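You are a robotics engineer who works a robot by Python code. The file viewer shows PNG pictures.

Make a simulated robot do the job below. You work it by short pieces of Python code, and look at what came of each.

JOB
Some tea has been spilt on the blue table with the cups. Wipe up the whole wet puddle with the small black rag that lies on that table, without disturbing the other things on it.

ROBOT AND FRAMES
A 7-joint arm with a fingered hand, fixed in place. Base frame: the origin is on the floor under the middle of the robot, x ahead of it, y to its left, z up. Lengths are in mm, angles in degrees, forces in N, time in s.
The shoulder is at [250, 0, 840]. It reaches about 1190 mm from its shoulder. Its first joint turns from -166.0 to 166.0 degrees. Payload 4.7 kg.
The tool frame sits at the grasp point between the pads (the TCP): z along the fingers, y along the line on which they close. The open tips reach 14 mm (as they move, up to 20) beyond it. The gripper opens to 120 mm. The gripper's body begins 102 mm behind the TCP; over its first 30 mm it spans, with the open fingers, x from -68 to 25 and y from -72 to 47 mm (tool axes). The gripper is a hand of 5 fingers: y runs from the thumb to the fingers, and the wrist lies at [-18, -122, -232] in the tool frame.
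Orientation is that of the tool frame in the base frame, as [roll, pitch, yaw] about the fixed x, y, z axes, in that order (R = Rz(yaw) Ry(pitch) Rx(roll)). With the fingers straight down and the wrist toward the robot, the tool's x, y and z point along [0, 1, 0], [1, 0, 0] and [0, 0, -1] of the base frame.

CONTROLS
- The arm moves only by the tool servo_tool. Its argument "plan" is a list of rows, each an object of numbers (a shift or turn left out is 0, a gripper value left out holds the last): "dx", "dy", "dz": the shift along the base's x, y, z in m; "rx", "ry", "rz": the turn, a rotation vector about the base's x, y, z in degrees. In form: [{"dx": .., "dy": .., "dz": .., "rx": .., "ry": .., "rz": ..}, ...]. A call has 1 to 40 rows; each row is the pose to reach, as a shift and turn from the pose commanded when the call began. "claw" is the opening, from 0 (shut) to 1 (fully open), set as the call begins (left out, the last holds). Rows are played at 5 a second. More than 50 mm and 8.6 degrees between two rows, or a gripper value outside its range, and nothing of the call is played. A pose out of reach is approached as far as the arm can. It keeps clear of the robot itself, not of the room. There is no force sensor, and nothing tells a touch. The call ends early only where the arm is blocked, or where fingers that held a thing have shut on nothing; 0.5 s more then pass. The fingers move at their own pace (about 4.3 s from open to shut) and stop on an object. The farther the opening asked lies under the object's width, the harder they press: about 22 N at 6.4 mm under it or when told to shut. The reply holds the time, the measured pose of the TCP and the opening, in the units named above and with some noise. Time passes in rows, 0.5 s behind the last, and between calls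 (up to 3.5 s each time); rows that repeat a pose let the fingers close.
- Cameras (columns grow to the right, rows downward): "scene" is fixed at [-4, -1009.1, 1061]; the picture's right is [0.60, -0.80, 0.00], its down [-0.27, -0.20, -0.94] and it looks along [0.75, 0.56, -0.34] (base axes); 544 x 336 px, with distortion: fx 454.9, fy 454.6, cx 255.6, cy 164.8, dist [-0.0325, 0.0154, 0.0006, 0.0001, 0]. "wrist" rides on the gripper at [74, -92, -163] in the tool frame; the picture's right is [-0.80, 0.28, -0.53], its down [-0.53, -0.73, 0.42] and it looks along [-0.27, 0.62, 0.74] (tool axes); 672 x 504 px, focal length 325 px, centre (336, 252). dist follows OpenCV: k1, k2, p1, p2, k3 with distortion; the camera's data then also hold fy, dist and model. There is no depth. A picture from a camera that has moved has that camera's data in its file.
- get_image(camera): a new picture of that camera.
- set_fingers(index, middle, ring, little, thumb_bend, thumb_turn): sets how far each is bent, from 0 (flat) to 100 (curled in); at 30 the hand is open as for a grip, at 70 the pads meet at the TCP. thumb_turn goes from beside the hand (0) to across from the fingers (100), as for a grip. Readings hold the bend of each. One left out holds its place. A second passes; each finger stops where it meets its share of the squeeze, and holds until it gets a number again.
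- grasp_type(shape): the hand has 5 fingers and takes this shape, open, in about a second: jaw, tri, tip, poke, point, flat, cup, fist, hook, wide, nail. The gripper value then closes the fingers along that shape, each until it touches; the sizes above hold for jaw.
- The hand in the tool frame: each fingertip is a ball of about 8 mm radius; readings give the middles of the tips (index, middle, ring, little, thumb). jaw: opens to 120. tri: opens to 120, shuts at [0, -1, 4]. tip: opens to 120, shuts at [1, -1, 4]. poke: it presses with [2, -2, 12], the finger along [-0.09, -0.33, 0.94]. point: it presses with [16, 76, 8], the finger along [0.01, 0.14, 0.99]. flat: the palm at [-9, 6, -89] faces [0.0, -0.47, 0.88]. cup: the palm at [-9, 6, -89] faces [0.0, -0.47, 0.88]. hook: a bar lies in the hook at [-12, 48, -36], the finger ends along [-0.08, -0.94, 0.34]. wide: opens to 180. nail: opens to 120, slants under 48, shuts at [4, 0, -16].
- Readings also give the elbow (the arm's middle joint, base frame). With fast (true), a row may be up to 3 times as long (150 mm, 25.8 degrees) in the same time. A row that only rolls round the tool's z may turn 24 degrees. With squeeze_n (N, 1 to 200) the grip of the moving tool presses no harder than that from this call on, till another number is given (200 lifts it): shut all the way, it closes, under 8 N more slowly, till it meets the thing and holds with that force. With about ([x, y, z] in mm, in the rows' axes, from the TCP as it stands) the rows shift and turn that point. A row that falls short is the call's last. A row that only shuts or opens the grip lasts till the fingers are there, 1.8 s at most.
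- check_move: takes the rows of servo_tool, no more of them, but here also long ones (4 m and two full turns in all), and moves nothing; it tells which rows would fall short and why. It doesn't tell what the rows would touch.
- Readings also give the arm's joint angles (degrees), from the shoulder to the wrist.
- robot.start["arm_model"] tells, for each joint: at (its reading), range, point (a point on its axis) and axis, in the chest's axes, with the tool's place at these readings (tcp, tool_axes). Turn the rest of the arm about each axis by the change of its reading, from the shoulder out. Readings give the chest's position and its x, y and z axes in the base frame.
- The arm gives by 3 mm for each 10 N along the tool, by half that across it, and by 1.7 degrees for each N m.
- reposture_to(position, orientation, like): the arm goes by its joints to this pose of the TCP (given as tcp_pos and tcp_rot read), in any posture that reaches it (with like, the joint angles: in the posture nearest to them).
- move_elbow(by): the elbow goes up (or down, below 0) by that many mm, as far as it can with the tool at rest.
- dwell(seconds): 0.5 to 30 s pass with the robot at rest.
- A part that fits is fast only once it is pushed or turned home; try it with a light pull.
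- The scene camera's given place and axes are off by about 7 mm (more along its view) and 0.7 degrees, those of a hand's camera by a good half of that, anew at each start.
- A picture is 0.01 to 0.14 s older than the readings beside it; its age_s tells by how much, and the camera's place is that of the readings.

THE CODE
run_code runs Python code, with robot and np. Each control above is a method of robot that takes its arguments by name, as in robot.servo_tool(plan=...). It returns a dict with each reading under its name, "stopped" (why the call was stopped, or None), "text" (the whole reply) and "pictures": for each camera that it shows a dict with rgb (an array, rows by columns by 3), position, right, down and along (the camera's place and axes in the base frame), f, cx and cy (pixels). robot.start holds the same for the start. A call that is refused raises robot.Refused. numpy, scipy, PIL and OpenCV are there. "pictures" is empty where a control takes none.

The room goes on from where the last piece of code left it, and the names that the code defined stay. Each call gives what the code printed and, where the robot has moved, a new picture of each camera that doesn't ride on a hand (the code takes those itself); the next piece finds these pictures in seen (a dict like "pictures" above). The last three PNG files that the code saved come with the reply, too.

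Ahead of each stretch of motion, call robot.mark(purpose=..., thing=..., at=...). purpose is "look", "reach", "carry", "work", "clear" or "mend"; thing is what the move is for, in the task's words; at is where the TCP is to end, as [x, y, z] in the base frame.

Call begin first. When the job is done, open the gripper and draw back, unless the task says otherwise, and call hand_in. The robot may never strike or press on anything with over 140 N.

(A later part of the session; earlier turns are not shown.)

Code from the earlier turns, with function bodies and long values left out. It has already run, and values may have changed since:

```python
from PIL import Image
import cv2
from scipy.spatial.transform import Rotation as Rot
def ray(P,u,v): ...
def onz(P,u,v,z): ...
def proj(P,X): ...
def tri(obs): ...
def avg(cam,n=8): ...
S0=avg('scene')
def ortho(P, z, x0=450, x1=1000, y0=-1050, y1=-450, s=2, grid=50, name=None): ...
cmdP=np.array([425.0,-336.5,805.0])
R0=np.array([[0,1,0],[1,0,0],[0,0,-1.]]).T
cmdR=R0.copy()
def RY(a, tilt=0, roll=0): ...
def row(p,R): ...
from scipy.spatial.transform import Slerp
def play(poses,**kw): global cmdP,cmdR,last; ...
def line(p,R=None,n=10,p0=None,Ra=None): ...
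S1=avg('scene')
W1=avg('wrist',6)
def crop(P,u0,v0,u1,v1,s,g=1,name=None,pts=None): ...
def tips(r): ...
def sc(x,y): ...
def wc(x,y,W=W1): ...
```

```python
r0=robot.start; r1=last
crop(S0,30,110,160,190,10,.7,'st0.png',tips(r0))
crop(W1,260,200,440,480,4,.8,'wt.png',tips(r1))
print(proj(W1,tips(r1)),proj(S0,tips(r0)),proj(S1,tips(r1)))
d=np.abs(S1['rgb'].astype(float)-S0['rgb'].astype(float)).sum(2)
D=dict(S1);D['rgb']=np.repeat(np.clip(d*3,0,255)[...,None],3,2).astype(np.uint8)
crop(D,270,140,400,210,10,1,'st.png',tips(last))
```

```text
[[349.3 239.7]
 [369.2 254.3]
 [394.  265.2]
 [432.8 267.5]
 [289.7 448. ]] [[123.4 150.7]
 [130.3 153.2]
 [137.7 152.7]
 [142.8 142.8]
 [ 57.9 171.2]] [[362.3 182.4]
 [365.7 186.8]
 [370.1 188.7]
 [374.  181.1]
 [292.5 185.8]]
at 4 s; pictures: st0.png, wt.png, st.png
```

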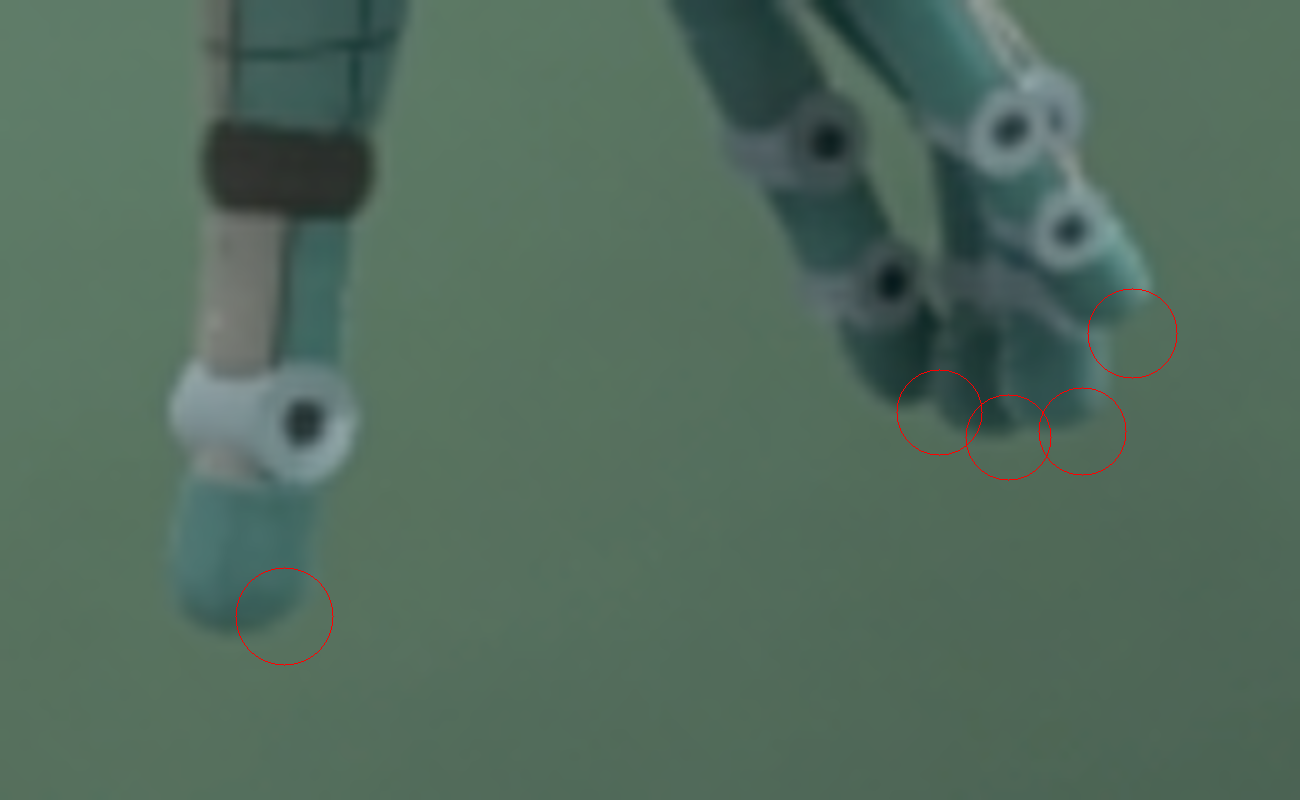

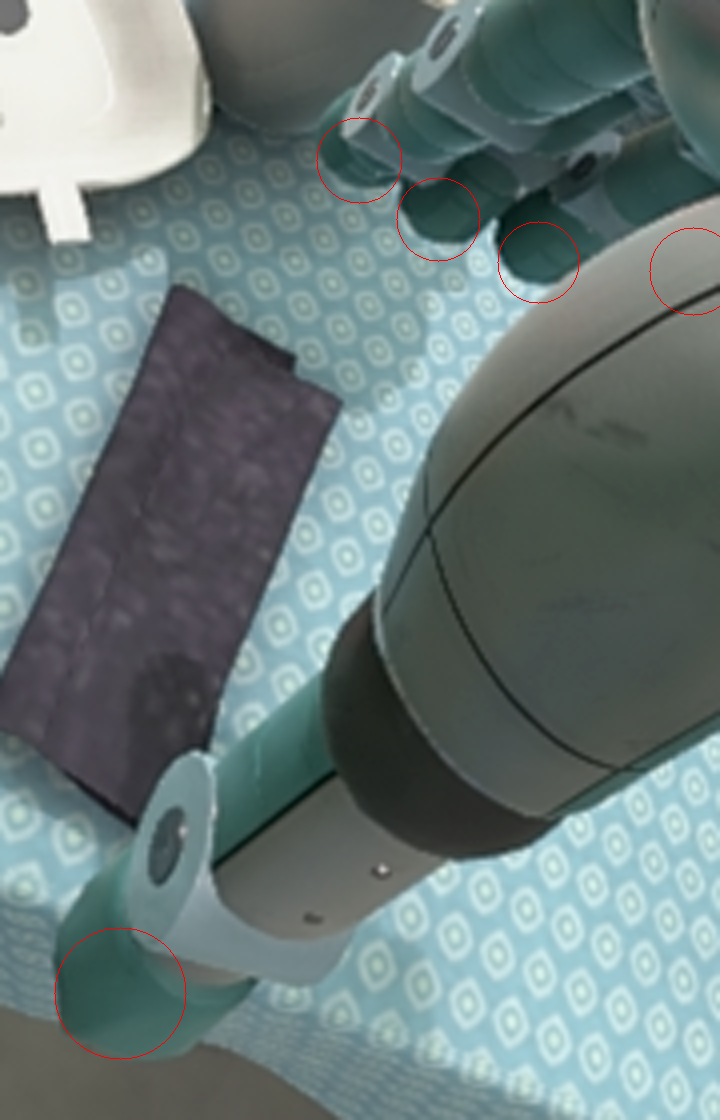

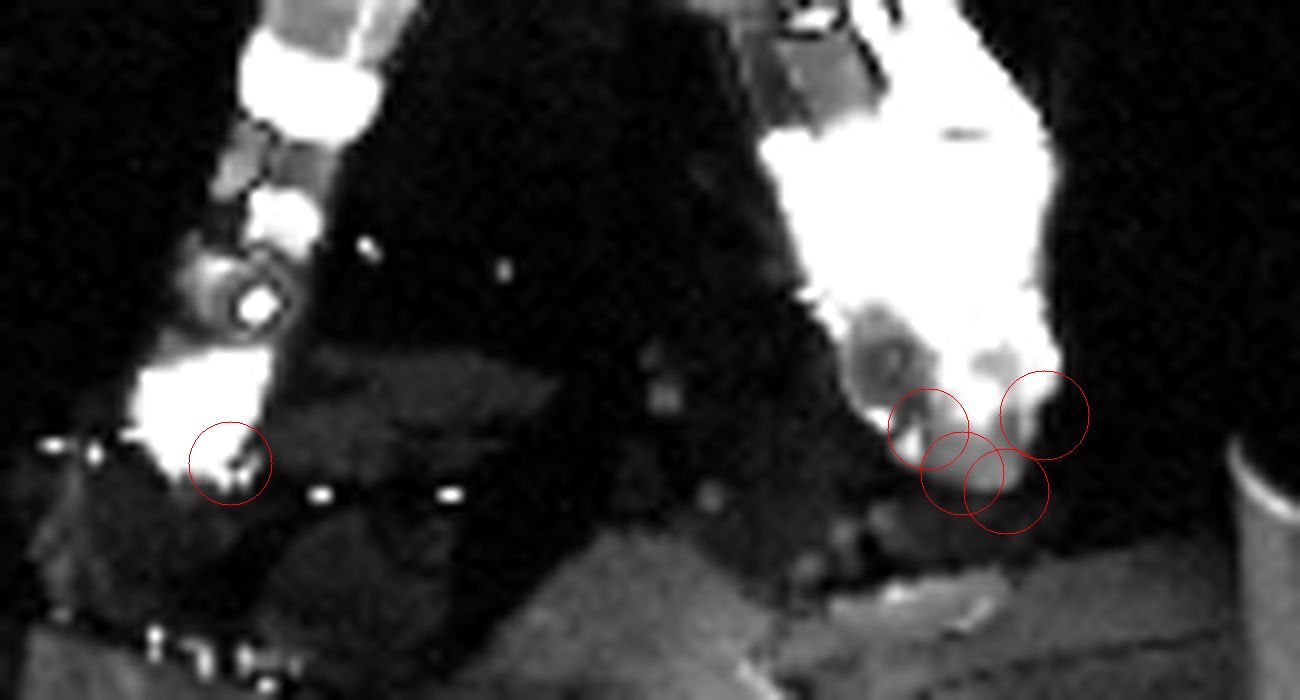

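```python
from scipy.optimize import least_squares
def adj(P,t,r,Rf=np.eye(3)):
    Q=dict(P);M=Rot.from_rotvec(Rf@r,degrees=True).as_matrix()
    Q['position']=P['position']+Rf@t
    for k in ['right','down','along']: Q[k]=M@P[k]
    return Q
def camR(P): return np.stack([P['right'],P['down'],P['along']],1)
def cS(P,x): return adj(P,x[0:3],x[3:6],camR(P))
def cW(P,x): return adj(P,x[6:9],x[9:12],camR(P))
def wr(x,y): return (230+x/6-.5,250+y/6-.5)
feat={'fl':(sc(165,212)[1:],wr(155,777)),'fr':(sc(1095,155)[1:],wr(444,127)),'lr':(sc(1240,378)[1:],wr(624,234)),'nr':(sc(1198,385)[1:],wr(695,301)),
'dot':((270+537/5-.5,180+165/5-.5),wc(524,406)[1:]),'flower':((1080/3-.5,474/3-.5),wc(401,170)[1:]),'bis':((270+178/5-.5,180+88/5-.5),wc(220,543)[1:]),'tab':((270+428/5-.5,180+182/5-.5),wc(555,520)[1:])}
T0,T1=tips(r0),tips(r1)
o0=proj(S0,T0)+np.array([[-3.7,-4.5],[-3.2,-4.3],[-3,-4.4],[-2.7,-5],[-4.3,-3.5]])
o1=proj(S1,T1)[[2,4]]+np.array([[-2.8,-4.2],[-3.8,-3.8]])
ow=proj(W1,T1)[[0,1,2,4]]+np.array([[1,-3.5],[1,-4],[0.5,-4],[2,-1]])
def res(x):
    S=cS(S0,x);W=cW(W1,x);r=[x[0:3]/[5,5,8],x[3:6]/.5,x[6:9]/3,x[9:12]/.3]
    r+=[(proj(S,T0)-o0).ravel()/1.2,(proj(S,T1)[[2,4]]-o1).ravel()/.8,(proj(W,T1)[[0,1,2,4]]-ow).ravel()/3]
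    for i,(k,(a,b)) in enumerate(feat.items()):
        X=x[12+3*i:15+3*i]; r+=[(proj(S,X)[0]-a)/.6,(proj(W,X)[0]-b)/.8]
    return np.concatenate(r)
x0=np.concatenate([np.zeros(12)]+[tri([(S0,*a),(W1,*b)])[0] for a,b in feat.values()])
sol=least_squares(res,x0);XC=sol.x
np.set_printoptions(precision=2)
print(XC[:12],sol.cost)
cov=np.linalg.inv(sol.jac.T@sol.jac);sd=np.sqrt(np.diag(cov))
for i,k in enumerate(feat): print(k,XC[12+3*i:15+3*i],sd[12+3*i:15+3*i])
Sc=cS(S1,XC);Wc=cW(W1,XC)
def hp(im):
    g=im[...,0].astype(np.float32);return cv2.GaussianBlur(g,(0,0),1.5)-cv2.GaussianBlur(g,(0,0),6)
for box in [(720,770,-630,-585),(510,590,-870,-790)]:
    out=[]
    for z in np.arange(610,640,1.):
        a=hp(ortho(Sc,z,*box,s=1,grid=0));b=hp(ortho(Wc,z,*box,s=1,grid=0))
        out.append((int(z),round(float(np.corrcoef(a.ravel(),b.ravel())[0,1]),2)))
    print(out)
a=ortho(Sc,623,480,900,-960,-540);b=ortho(Wc,623,480,900,-960,-540)
Image.fromarray(np.hstack([a,b])).save('o.png')
```

```text
[ 2.08  1.06 -0.01 -0.43  0.29 -0.12 -0.68  1.49 -0.37 -0.18 -0.1   0.11] 6.132209475331288
fl [ 697.49 -627.16  628.2 ] [1.16 1.1  1.66]
fr [ 776.39 -712.15  628.47] [1.49 1.33 1.77]
lr [ 749.77 -744.04  620.83] [1.46 1.37 1.72]
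nr [ 732.65 -745.89  628.99] [1.39 1.35 1.65]
dot [ 861.01 -696.44  627.71] [2.02 1.44 2.07]
flower [ 908.93 -625.94  725.12] [2.67 1.32 1.95]
bis [ 807.52 -549.52  644.09] [1.75 1.24 2.29]
tab [ 789.07 -678.53  643.64] [1.49 1.26 1.79]
[(610, 0.21), (611, 0.1), (612, 0.1), (613, 0.24), (614, 0.44), (615, 0.57), (616, 0.54), (617, 0.36), (618, 0.14), (619, 0.06), (620, 0.2), (621, 0.45), (622, 0.58), (623, 0.47), (624, 0.19), (625, -0.08), (626, -0.18), (627, -0.13), (628, -0.01), (629, 0.03), (630, -0.05), (631, -0.2), (632, -0.35), (633, -0.43), (634, -0.43), (635, -0.39), (636, -0.35), (637, -0.35), (638, -0.36), (639, -0.36)]
[(610, -0.04), (611, 0.06), (612, 0.28), (613, 0.41), (614, 0.29), (615, 0.08), (616, 0.0), (617, 0.15), (618, 0.43), (619, 0.52), (620, 0.31), (621, 0.05), (622, -0.01), (623, 0.2), (624, 0.45), (625, 0.42), (626, 0.12), (627, -0.12), (628, -0.07), (629, 0.16), (630, 0.29), (631, 0.11), (632, -0.19), (633, -0.3), (634, -0.19), (635, -0.08), (636, -0.14), (637, -0.3), (638, -0.39), (639, -0.35)]
at 4 s; pictures: o.png
```

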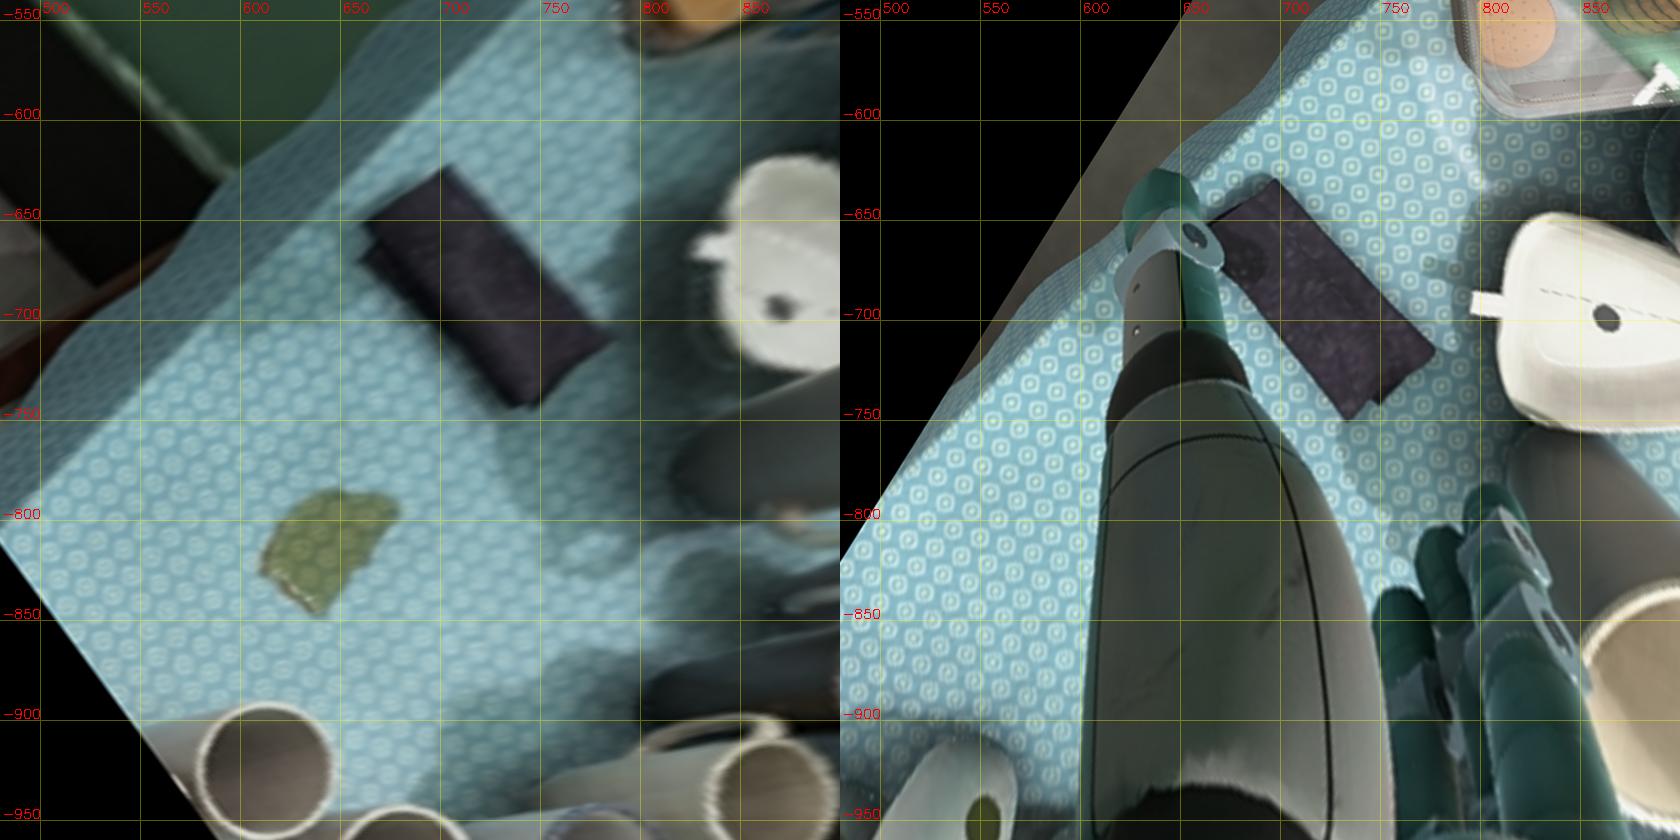

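```python
robot.mark(purpose='reach',thing='small black rag',at=[721,-680,662])
r2=play(line([721,-680,662],RY(-49),9),claw=0.5)
S2=avg('scene');W2=avg('wrist',6)
crop(cS(S2,XC),280,180,430,300,8,.7,'s2.png',tips(r2))
Image.fromarray(W2['rgb']).resize((1344,1008),Image.LANCZOS).save('w2.png')
for box in [(735,775,-650,-600),(510,570,-850,-790)]:
    out=[]
    for z in np.arange(610,632,1.):
        a=hp(ortho(cW(W2,XC),z,*box,s=1,grid=0));b=hp(ortho(Wc,z,*box,s=1,grid=0))
        out.append((int(z),round(float(np.corrcoef(a.ravel(),b.ravel())[0,1]),2)))
    print(out)
a=ortho(cW(W2,XC),620,480,900,-960,-540);b=ortho(Wc,620,480,900,-960,-540)
Image.fromarray(np.hstack([a,b])).save('o.png')
```

```text
t: 5.7
tcp_pos: [720.7, -679.0, 662.8]
tcp_rot: [-179.9, -0.3, 41.2]
grip_width: 60.2
shape: jaw
bend: [50.0, 50.0, 50.0, 50.0, 50.0, 100.0]
fingertips: [[7.2, 37.5, 4.4], [-13.4, 40.1, 4.0], [-33.0, 38.8, 0.3], [-50.3, 41.9, -15.3], [-0.3, -39.1, 3.2]]
joint angles: [57.9, 38.1, 11.0, 83.8, 28.3, 11.8, -34.8]
elbow: [443.3, -305.3, 1161.9]
joints allow a turn about the tool's z of: [0.0, 0.0]
chest position: [250.9, -1.1, 839.1]
chest axes: [[1.0, 0.0, -0.0001], [0.0, 1.0, 0.0002], [0.0001, -0.0002, 1.0]]
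[(610, 0.81), (611, 0.81), (612, 0.81), (613, 0.8), (614, 0.8), (615, 0.8), (616, 0.81), (617, 0.82), (618, 0.84), (619, 0.85), (620, 0.86), (621, 0.87), (622, 0.87), (623, 0.87), (624, 0.87), (625, 0.88), (626, 0.88), (627, 0.88), (628, 0.88), (629, 0.88), (630, 0.88), (631, 0.87)]
[(610, 0.47), (611, 0.5), (612, 0.52), (613, 0.53), (614, 0.53), (615, 0.51), (616, 0.47), (617, 0.42), (618, 0.36), (619, 0.31), (620, 0.27), (621, 0.24), (622, 0.19), (623, 0.16), (624, 0.13), (625, 0.08), (626, 0.03), (627, -0.01), (628, -0.05), (629, -0.07), (630, -0.09), (631, -0.08)]
at 6 s; pictures: scene, s2.png, w2.png, o.png
```

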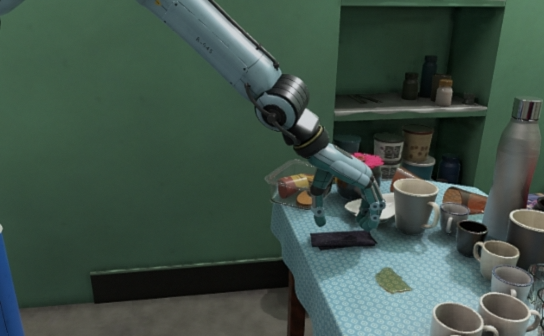

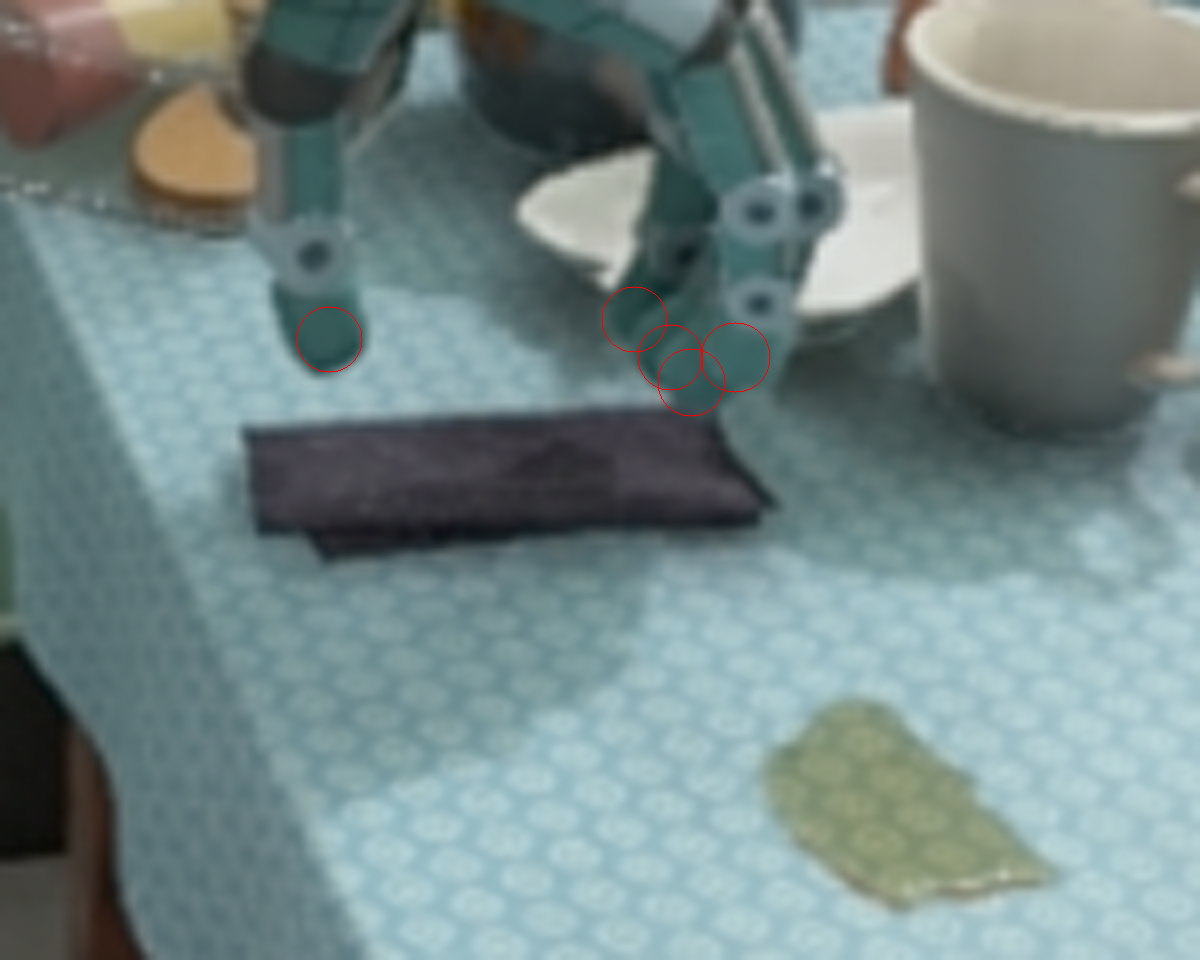

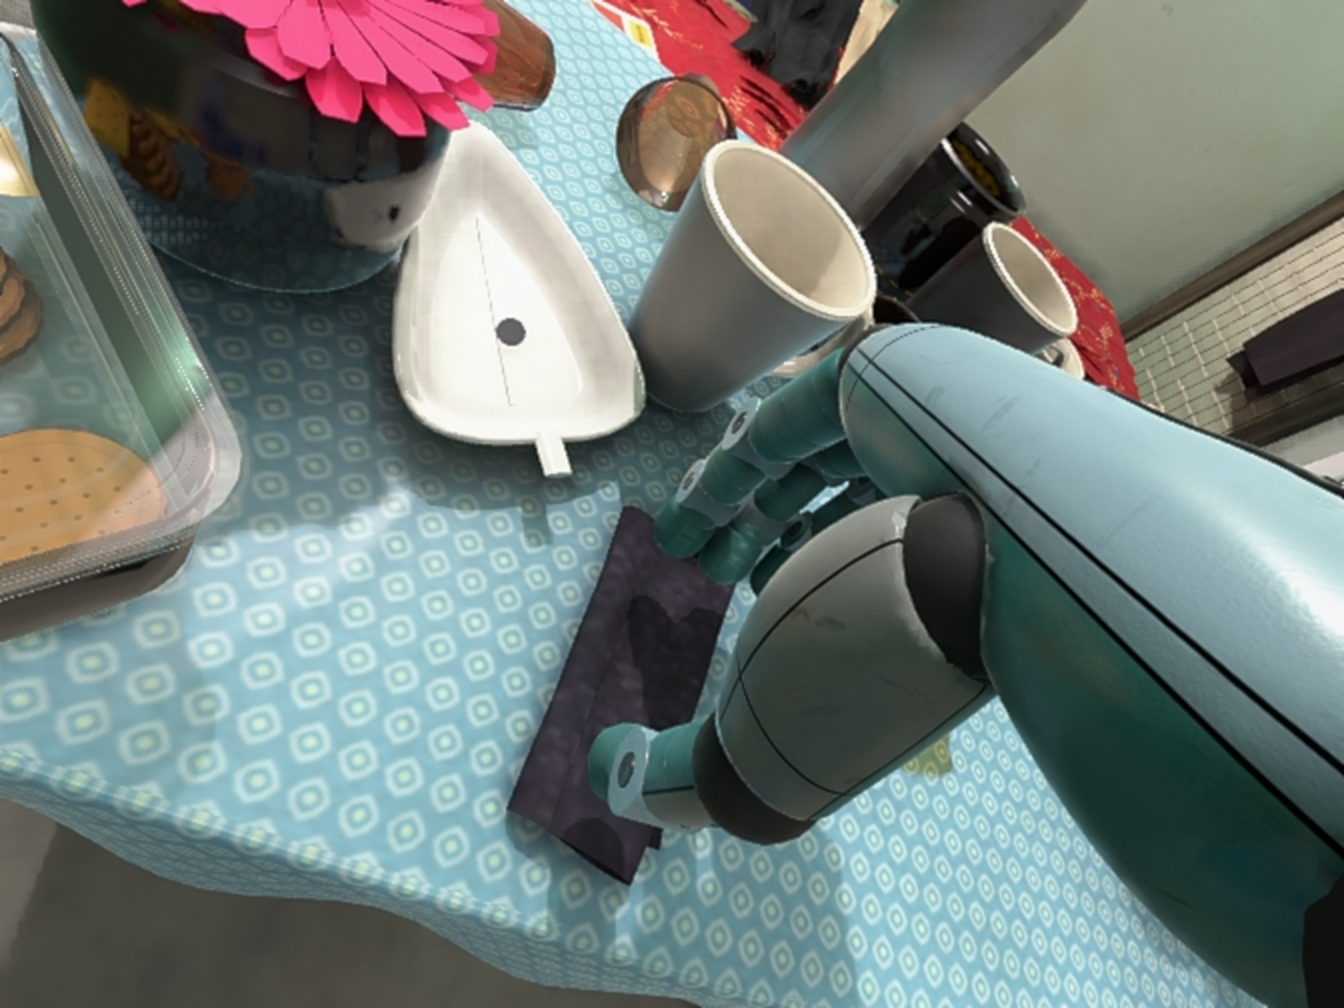

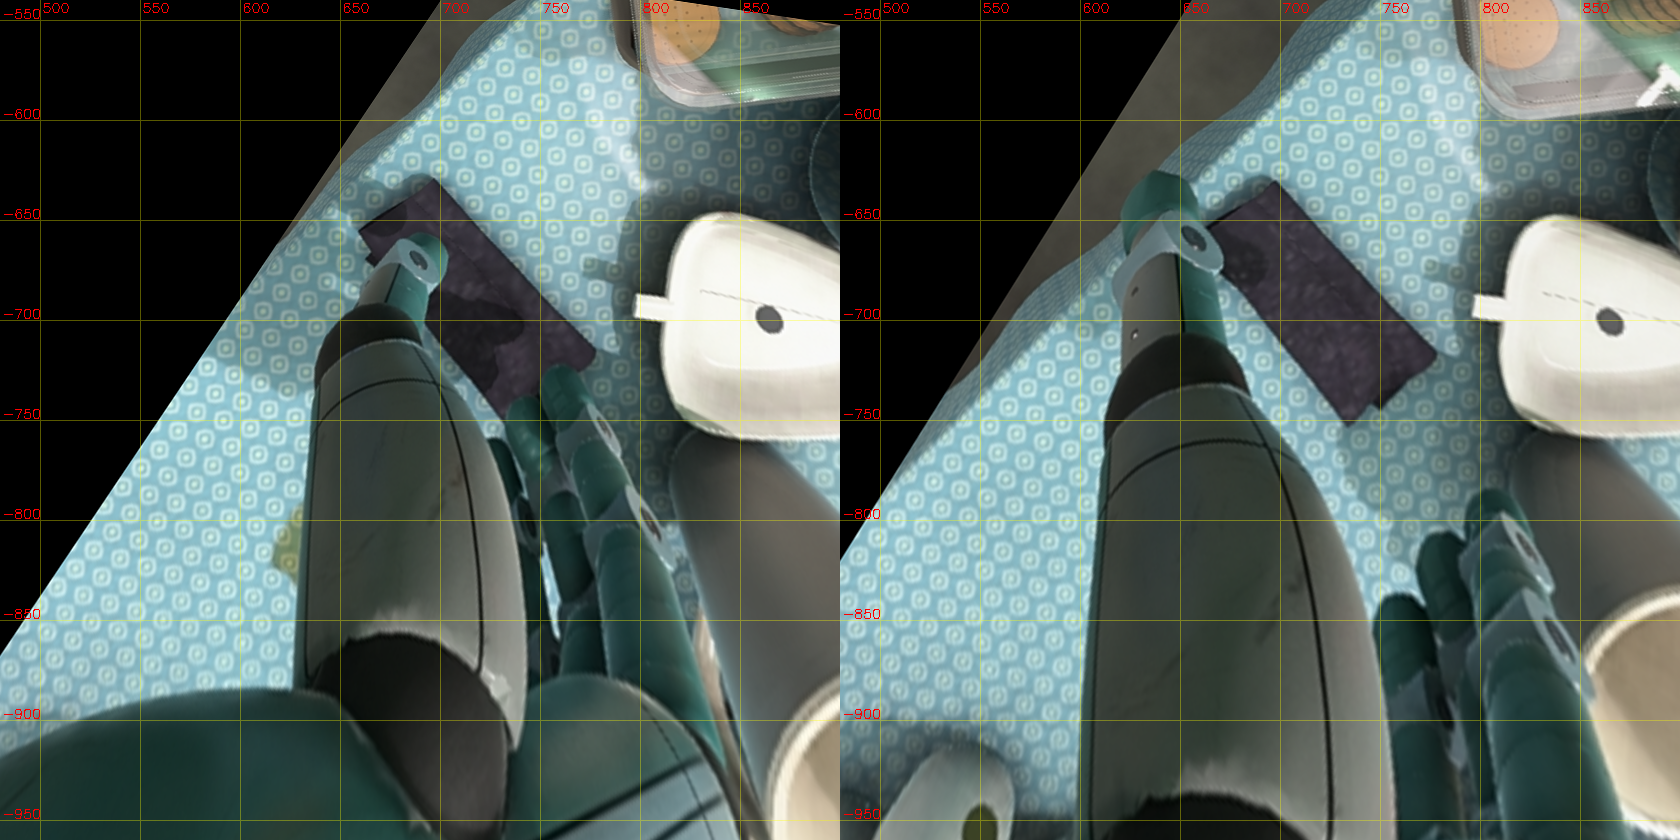

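```python
robot.mark(purpose='reach',thing='small black rag',at=[721,-681,636])
r3=play(line([721,-681,636],RY(-49),6))
def look(r,box=(280,180,440,310)):
    global S,W
    S=cS(avg('scene'),XC);Wr=avg('wrist',6);W=cW(Wr,XC)
    crop(S,*box,8,.7,'s.png')
    crop(W,180,170,600,504,3,.7,'w.png')
    print('dev',np.array(r['tcp_pos'])-cmdP,'rot dev (tool)',Rot.from_matrix(cmdR.T@Rot.from_euler('xyz',r['tcp_rot'],degrees=True).as_matrix()).as_rotvec(degrees=True));print(tips(r))
look(r3)
```

```text
t: 7.2
tcp_pos: [720.6, -680.3, 636.8]
tcp_rot: [180.0, -0.2, 41.0]
grip_width: 60.2
shape: jaw
bend: [50.0, 50.0, 50.0, 50.0, 50.0, 100.0]
fingertips: [[7.2, 37.5, 4.4], [-13.4, 40.1, 4.0], [-33.0, 38.8, 0.3], [-50.3, 41.9, -15.3], [-0.3, -39.1, 3.2]]
joint angles: [57.9, 38.7, 14.1, 82.1, 33.6, 10.0, -40.2]
elbow: [446.7, -314.9, 1145.1]
joints allow a turn about the tool's z of: [0.0, 0.0]
chest position: [250.9, -1.1, 839.1]
chest axes: [[1.0, 0.0, -0.0001], [0.0, 1.0, 0.0002], [0.0001, -0.0002, 1.0]]
dev [-0.4  0.7  0.8] rot dev (tool) [-0.   0.2  0. ]
[[ 750.65 -703.87  632.43]
 [ 736.81 -719.35  632.75]
 [ 721.15 -731.23  636.38]
 [ 710.09 -744.96  651.92]
 [ 694.73 -650.98  633.6 ]]
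at 7 s; pictures: scene, s.png, w.png
```

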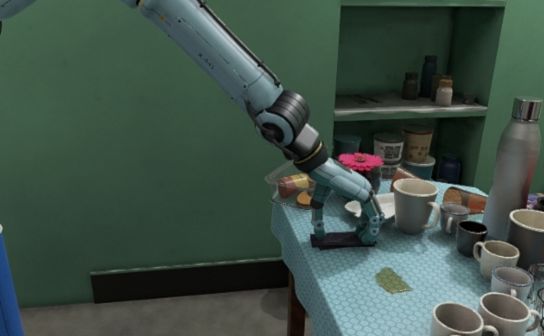

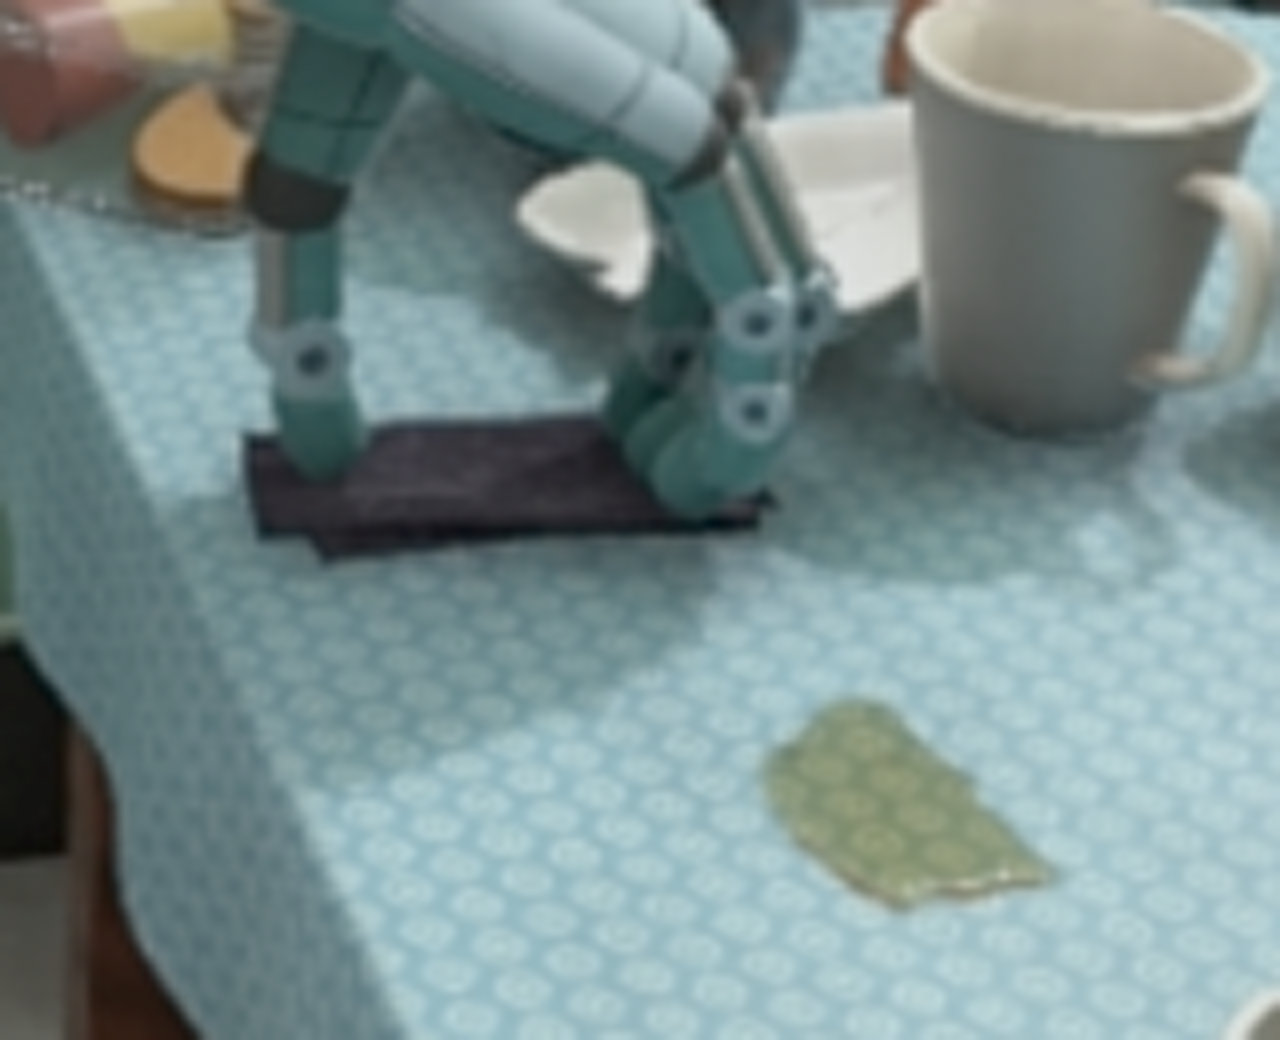

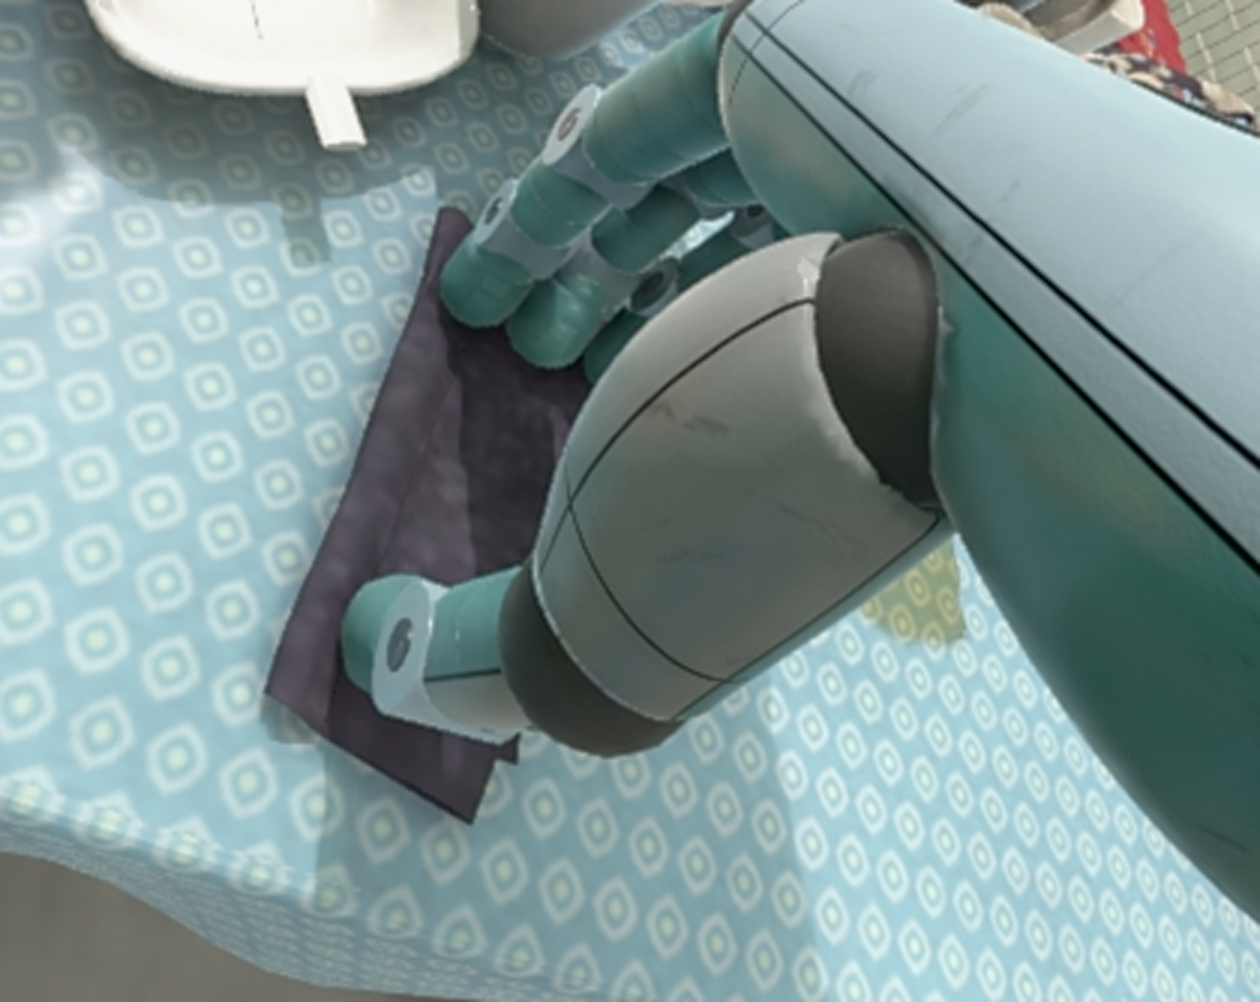

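```python
robot.mark(purpose='reach',thing='small black rag',at=[721,-681,632])
r4=play(line([721,-681,631.5],RY(-49),2))
look(r4)
```

```text
t: 8.3
tcp_pos: [720.6, -681.2, 634.9]
tcp_rot: [179.8, -0.3, 41.0]
grip_width: 60.1
shape: jaw
bend: [50.0, 50.0, 50.0, 50.0, 50.0, 100.0]
fingertips: [[6.5, 38.2, 4.2], [-13.4, 40.1, 4.0], [-33.0, 38.8, 0.3], [-50.3, 41.9, -15.3], [-0.3, -39.1, 3.2]]
joint angles: [57.9, 38.6, 14.6, 81.8, 34.4, 9.8, -41.0]
elbow: [449.1, -313.0, 1143.8]
joints allow a turn about the tool's z of: [0.0, 0.0]
chest position: [250.8, -1.0, 839.1]
chest axes: [[1.0, 0.0, 0.0], [0.0, 1.0, 0.0001], [0.0, -0.0001, 1.0]]
dev [-0.4 -0.2  3.4] rot dev (tool) [-0.2  0.3  0. ]
[[ 750.59 -705.76  630.87]
 [ 736.82 -720.25  630.97]
 [ 721.15 -732.13  634.56]
 [ 710.03 -745.83  650.08]
 [ 694.74 -651.88  631.56]]
at 8 s; pictures: scene, s.png, w.png
```

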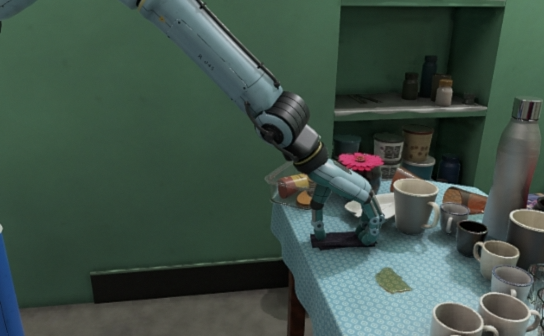

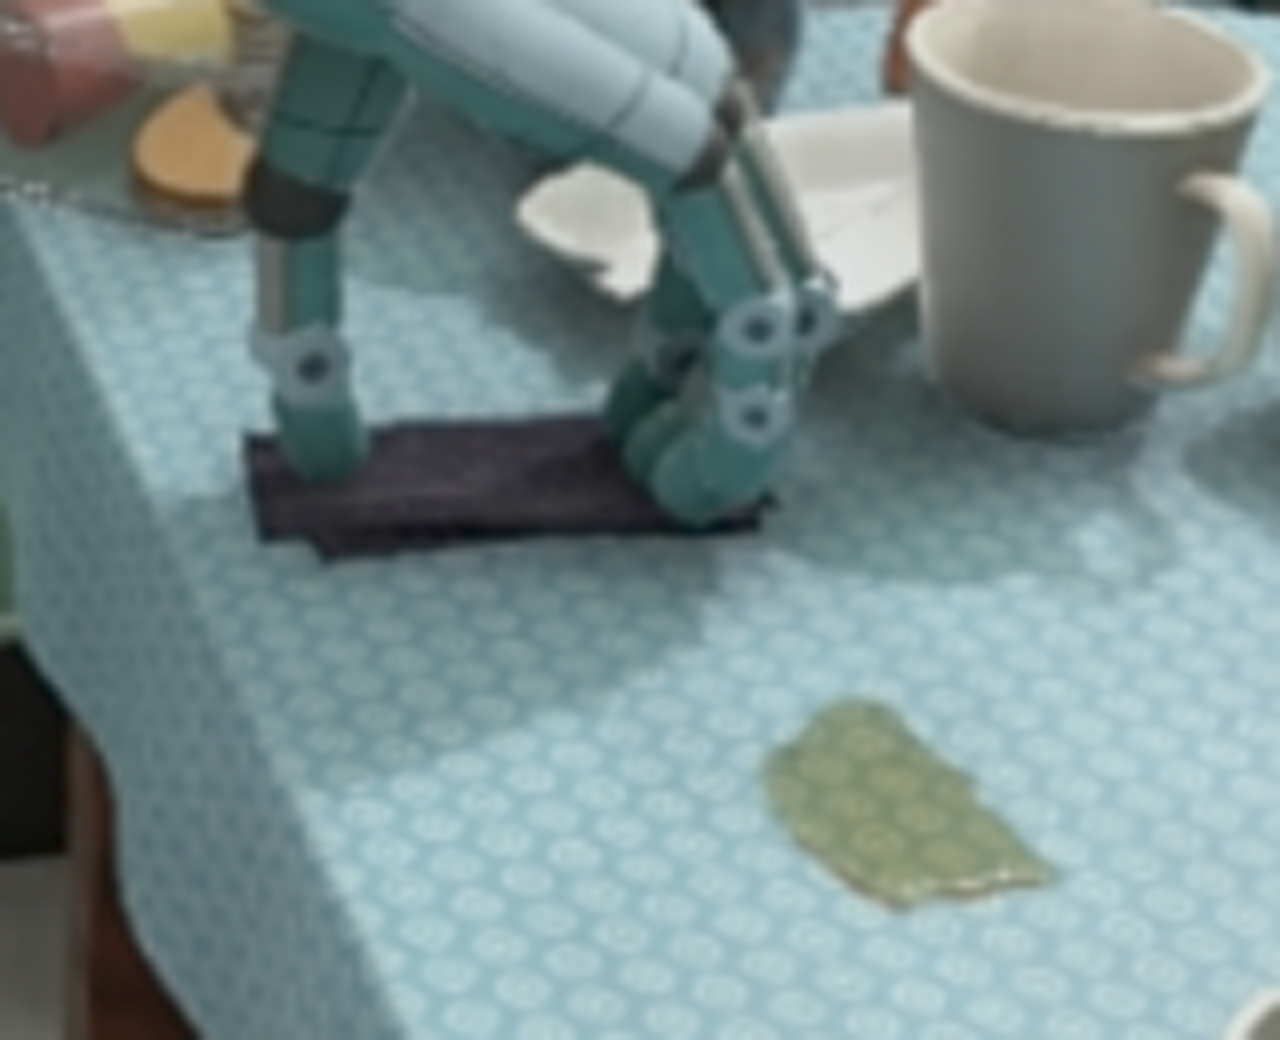

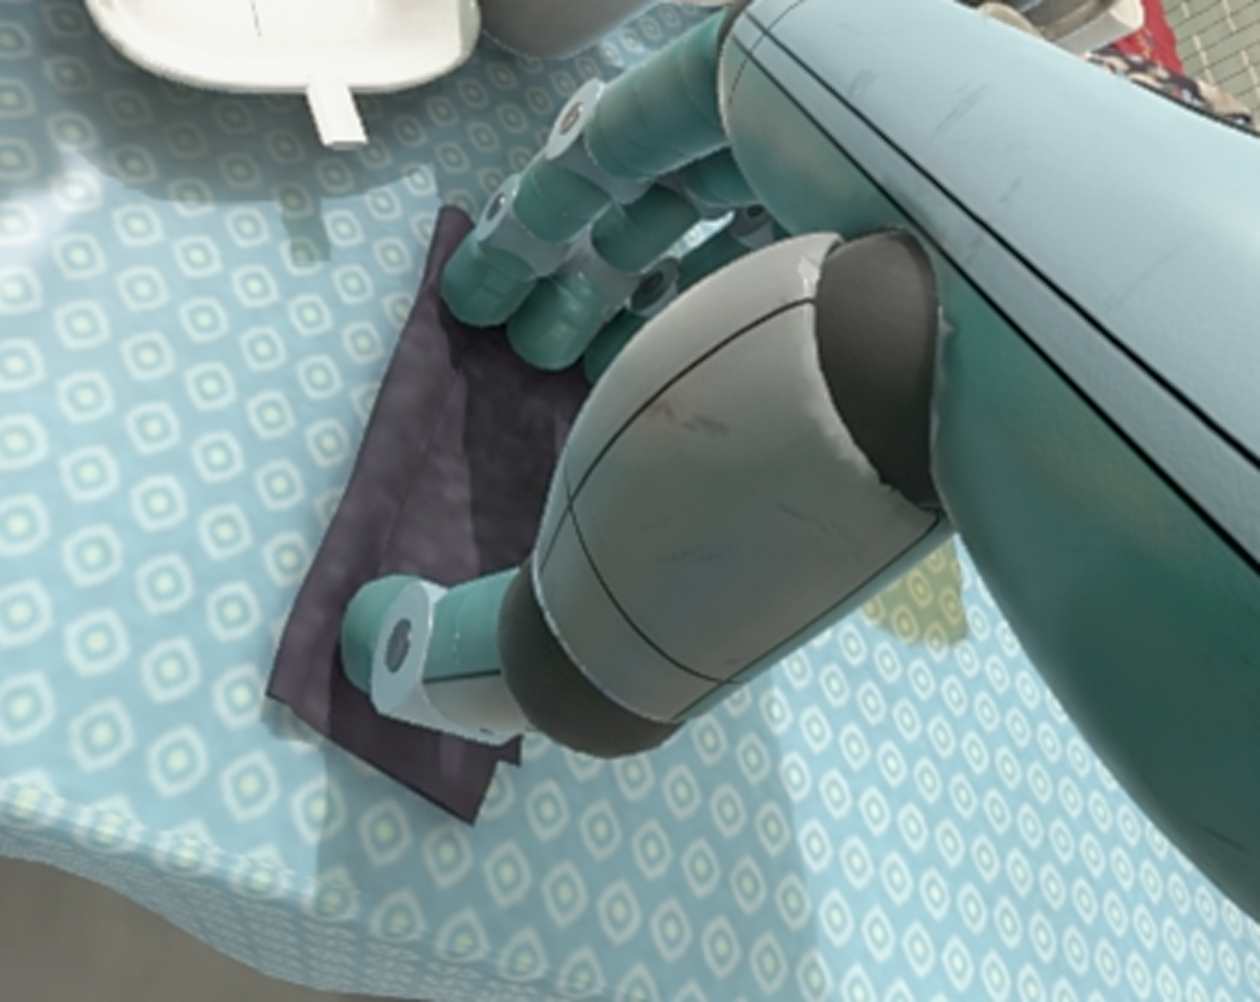

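```python
robot.mark(purpose='reach',thing='small black rag',at=[721,-681,633])
r5=play(line([721,-681,633],RY(-49),12),claw=0.0)
look(r5)
```

```text
t: 13.6
tcp_pos: [721.0, -681.2, 635.2]
tcp_rot: [179.8, -0.2, 41.0]
grip_width: 0.0
shape: jaw
bend: [68.0, 70.0, 71.0, 72.0, 70.0, 100.0]
fingertips: [[12.2, 6.1, 6.6], [-12.1, 5.0, 4.6], [-32.5, 0.6, 1.2], [-51.1, 4.1, -15.0], [0.1, -7.6, 4.5]]
joint angles: [57.9, 38.7, 14.3, 81.9, 33.9, 9.9, -40.5]
elbow: [449.1, -313.0, 1143.8]
joints allow a turn about the tool's z of: [0.0, 0.0]
chest position: [250.8, -1.0, 839.1]
chest axes: [[1.0, 0.0001, 0.0], [-0.0001, 1.0, 0.0001], [0.0, -0.0001, 1.0]]
dev [ 0.  -0.2  2.2] rot dev (tool) [-0.2  0.2  0. ]
[[ 734.24 -677.8   628.66]
 [ 715.17 -692.91  630.58]
 [ 696.87 -702.98  633.89]
 [ 685.05 -717.81  650.04]
 [ 716.11 -675.4   630.67]]
at 14 s; pictures: scene, s.png, w.png
```

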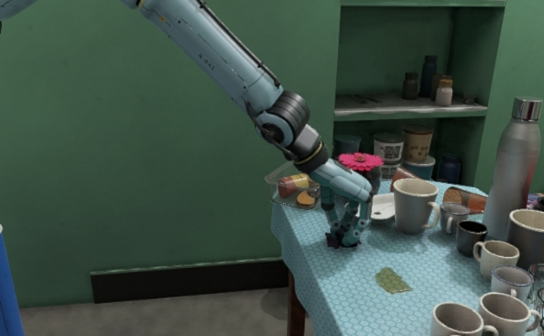

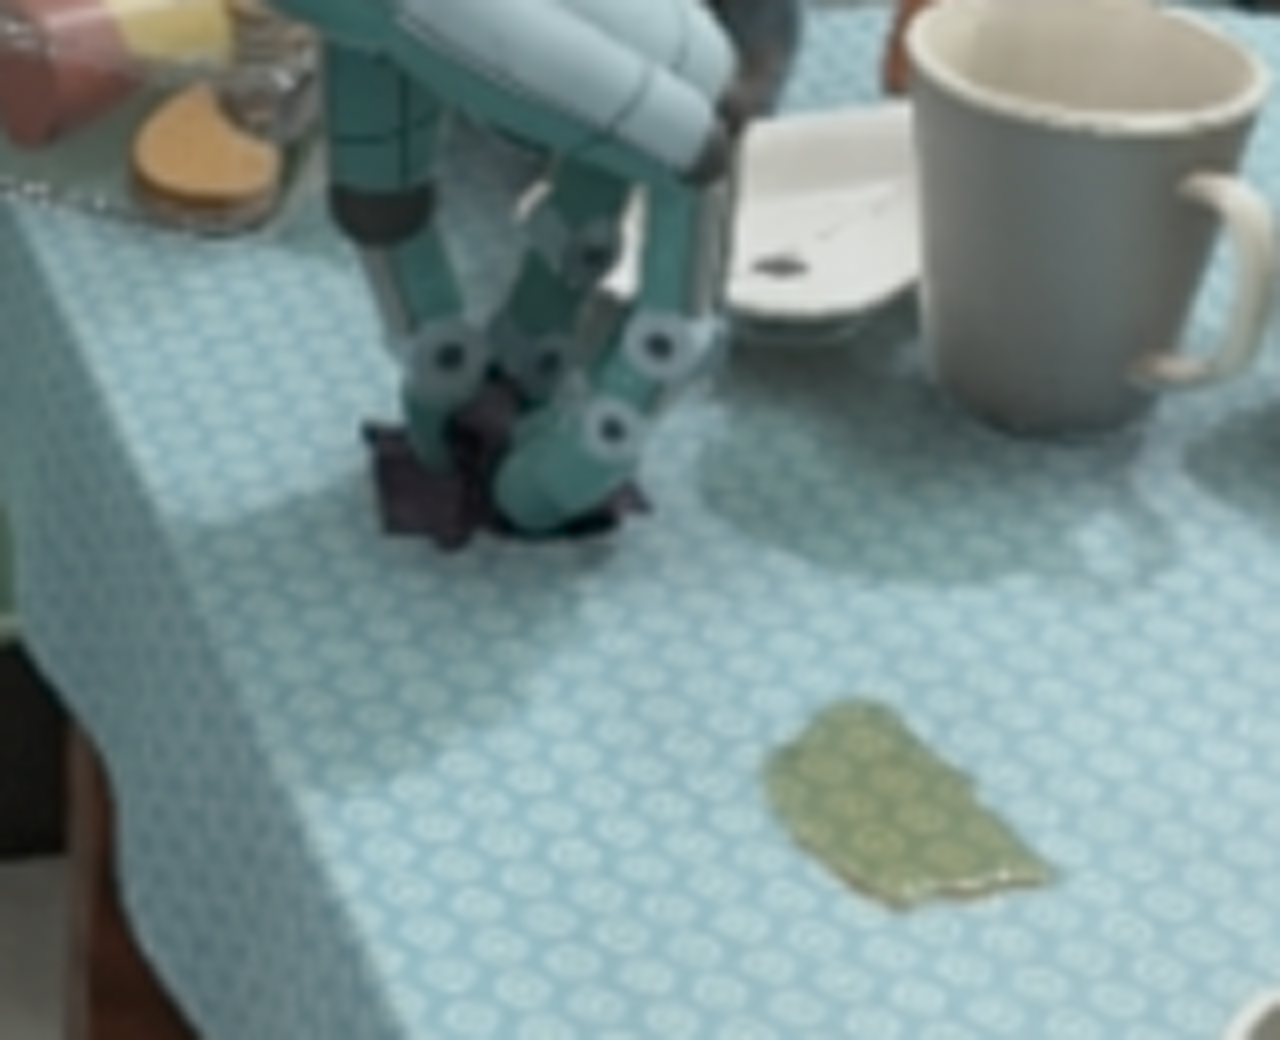

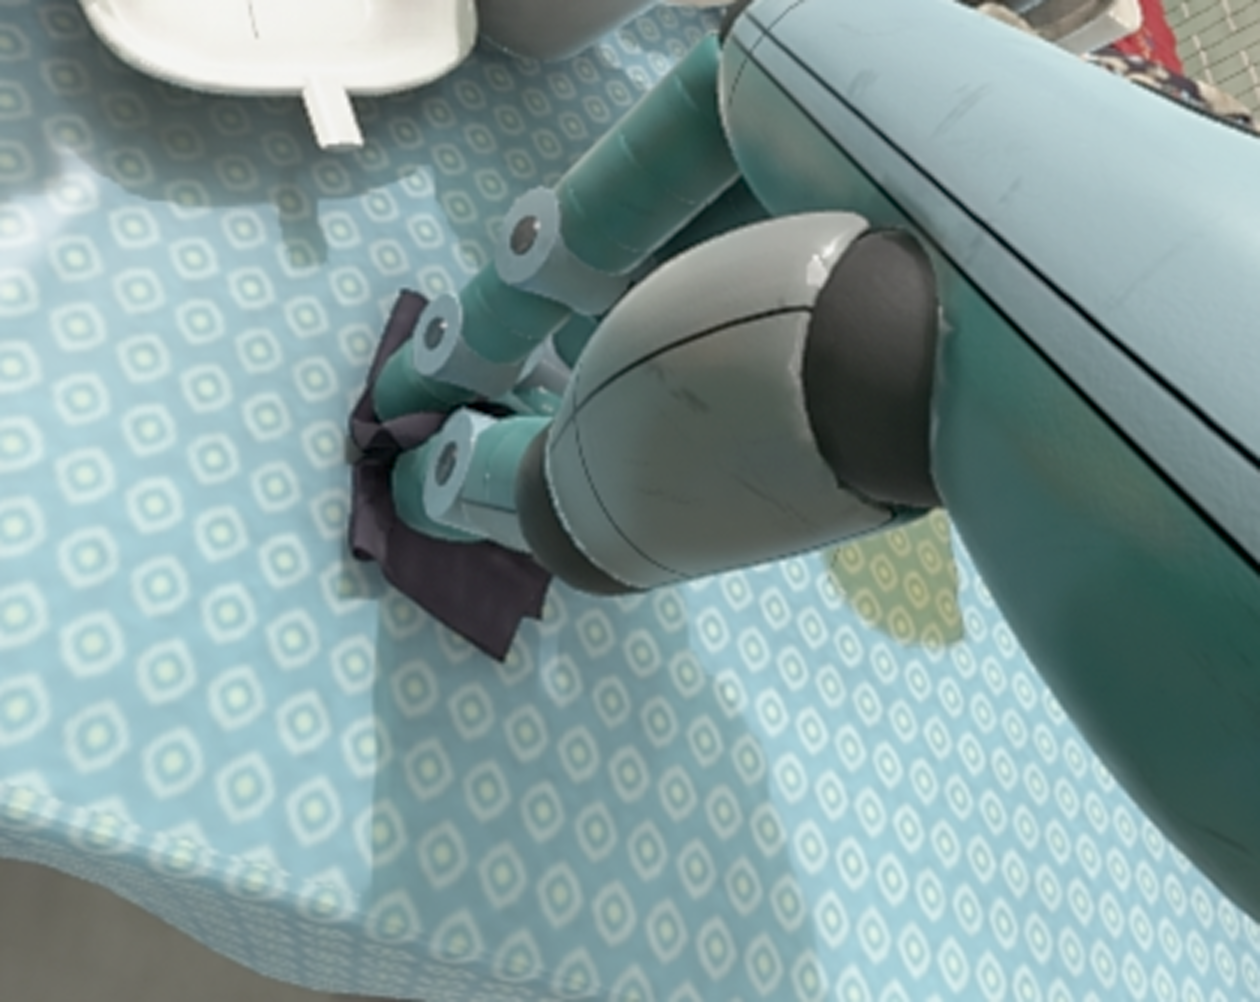

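```python
im=ortho(cS(S0,XC),620,580,720,-880,-750,s=2,grid=0).astype(int)
m=(im[...,1]-im[...,2]>18)
yy,xx=np.nonzero(m);PP=np.stack([580+xx/2,-750-yy/2],1);PC=PP.mean(0)
ex,ey=RY(-49)[:2,0],RY(-49)[:2,1]
print('puddle',PC,m.sum()/4,((PP-PC)@ex).min(),((PP-PC)@ex).max(),((PP-PC)@ey).min(),((PP-PC)@ey).max())
def pad(a,b,z): return np.array([*(PC+(a+7)*ex+b*ey),z])
tgt=pad(62,10,641)
robot.mark(purpose='carry',thing='small black rag',at=tgt.tolist())
p0=cmdP.copy();poses=[]
n=10
for i in range(1,n+1):
    t=i/n;s=t**3*(10-15*t+6*t*t)
    p=p0+(tgt-p0)*s;p[2]=p0[2]+(tgt[2]-p0[2])*t+13*max(np.sin(np.pi*t),0)**.7
    poses.append((p,cmdR))
r6=play(poses)
look(r6,(300,200,460,330))
```

```text
puddle [ 646.87 -810.72] 2364.25 -31.859797202480703 38.550321814989424 -23.143283782493683 23.843594324945826
t: 16.9
tcp_pos: [705.0, -774.0, 640.2]
tcp_rot: [180.0, -0.2, 41.1]
grip_width: 0.0
shape: jaw
bend: [68.0, 70.0, 71.0, 72.0, 70.0, 100.0]
fingertips: [[12.2, 6.1, 6.6], [-12.1, 5.0, 4.6], [-32.5, 0.6, 1.2], [-51.1, 4.1, -15.0], [0.1, -7.6, 4.5]]
joint angles: [62.5, 48.4, 8.6, 69.9, 26.8, 18.7, -36.4]
elbow: [438.2, -362.9, 1097.4]
joints allow a turn about the tool's z of: [0.0, -80.0]
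chest position: [250.9, -1.1, 839.1]
chest axes: [[1.0, 0.0, -0.0001], [0.0, 1.0, 0.0002], [0.0001, -0.0002, 1.0]]
dev [-0.5 -1.  -0.8] rot dev (tool) [ 0.   0.2 -0.1]
[[ 718.22 -770.56  633.64]
 [ 699.18 -785.71  635.56]
 [ 680.91 -795.81  638.89]
 [ 669.15 -810.72  655.02]
 [ 700.09 -768.2   635.7 ]]
at 17 s; pictures: scene, s.png, w.png
```

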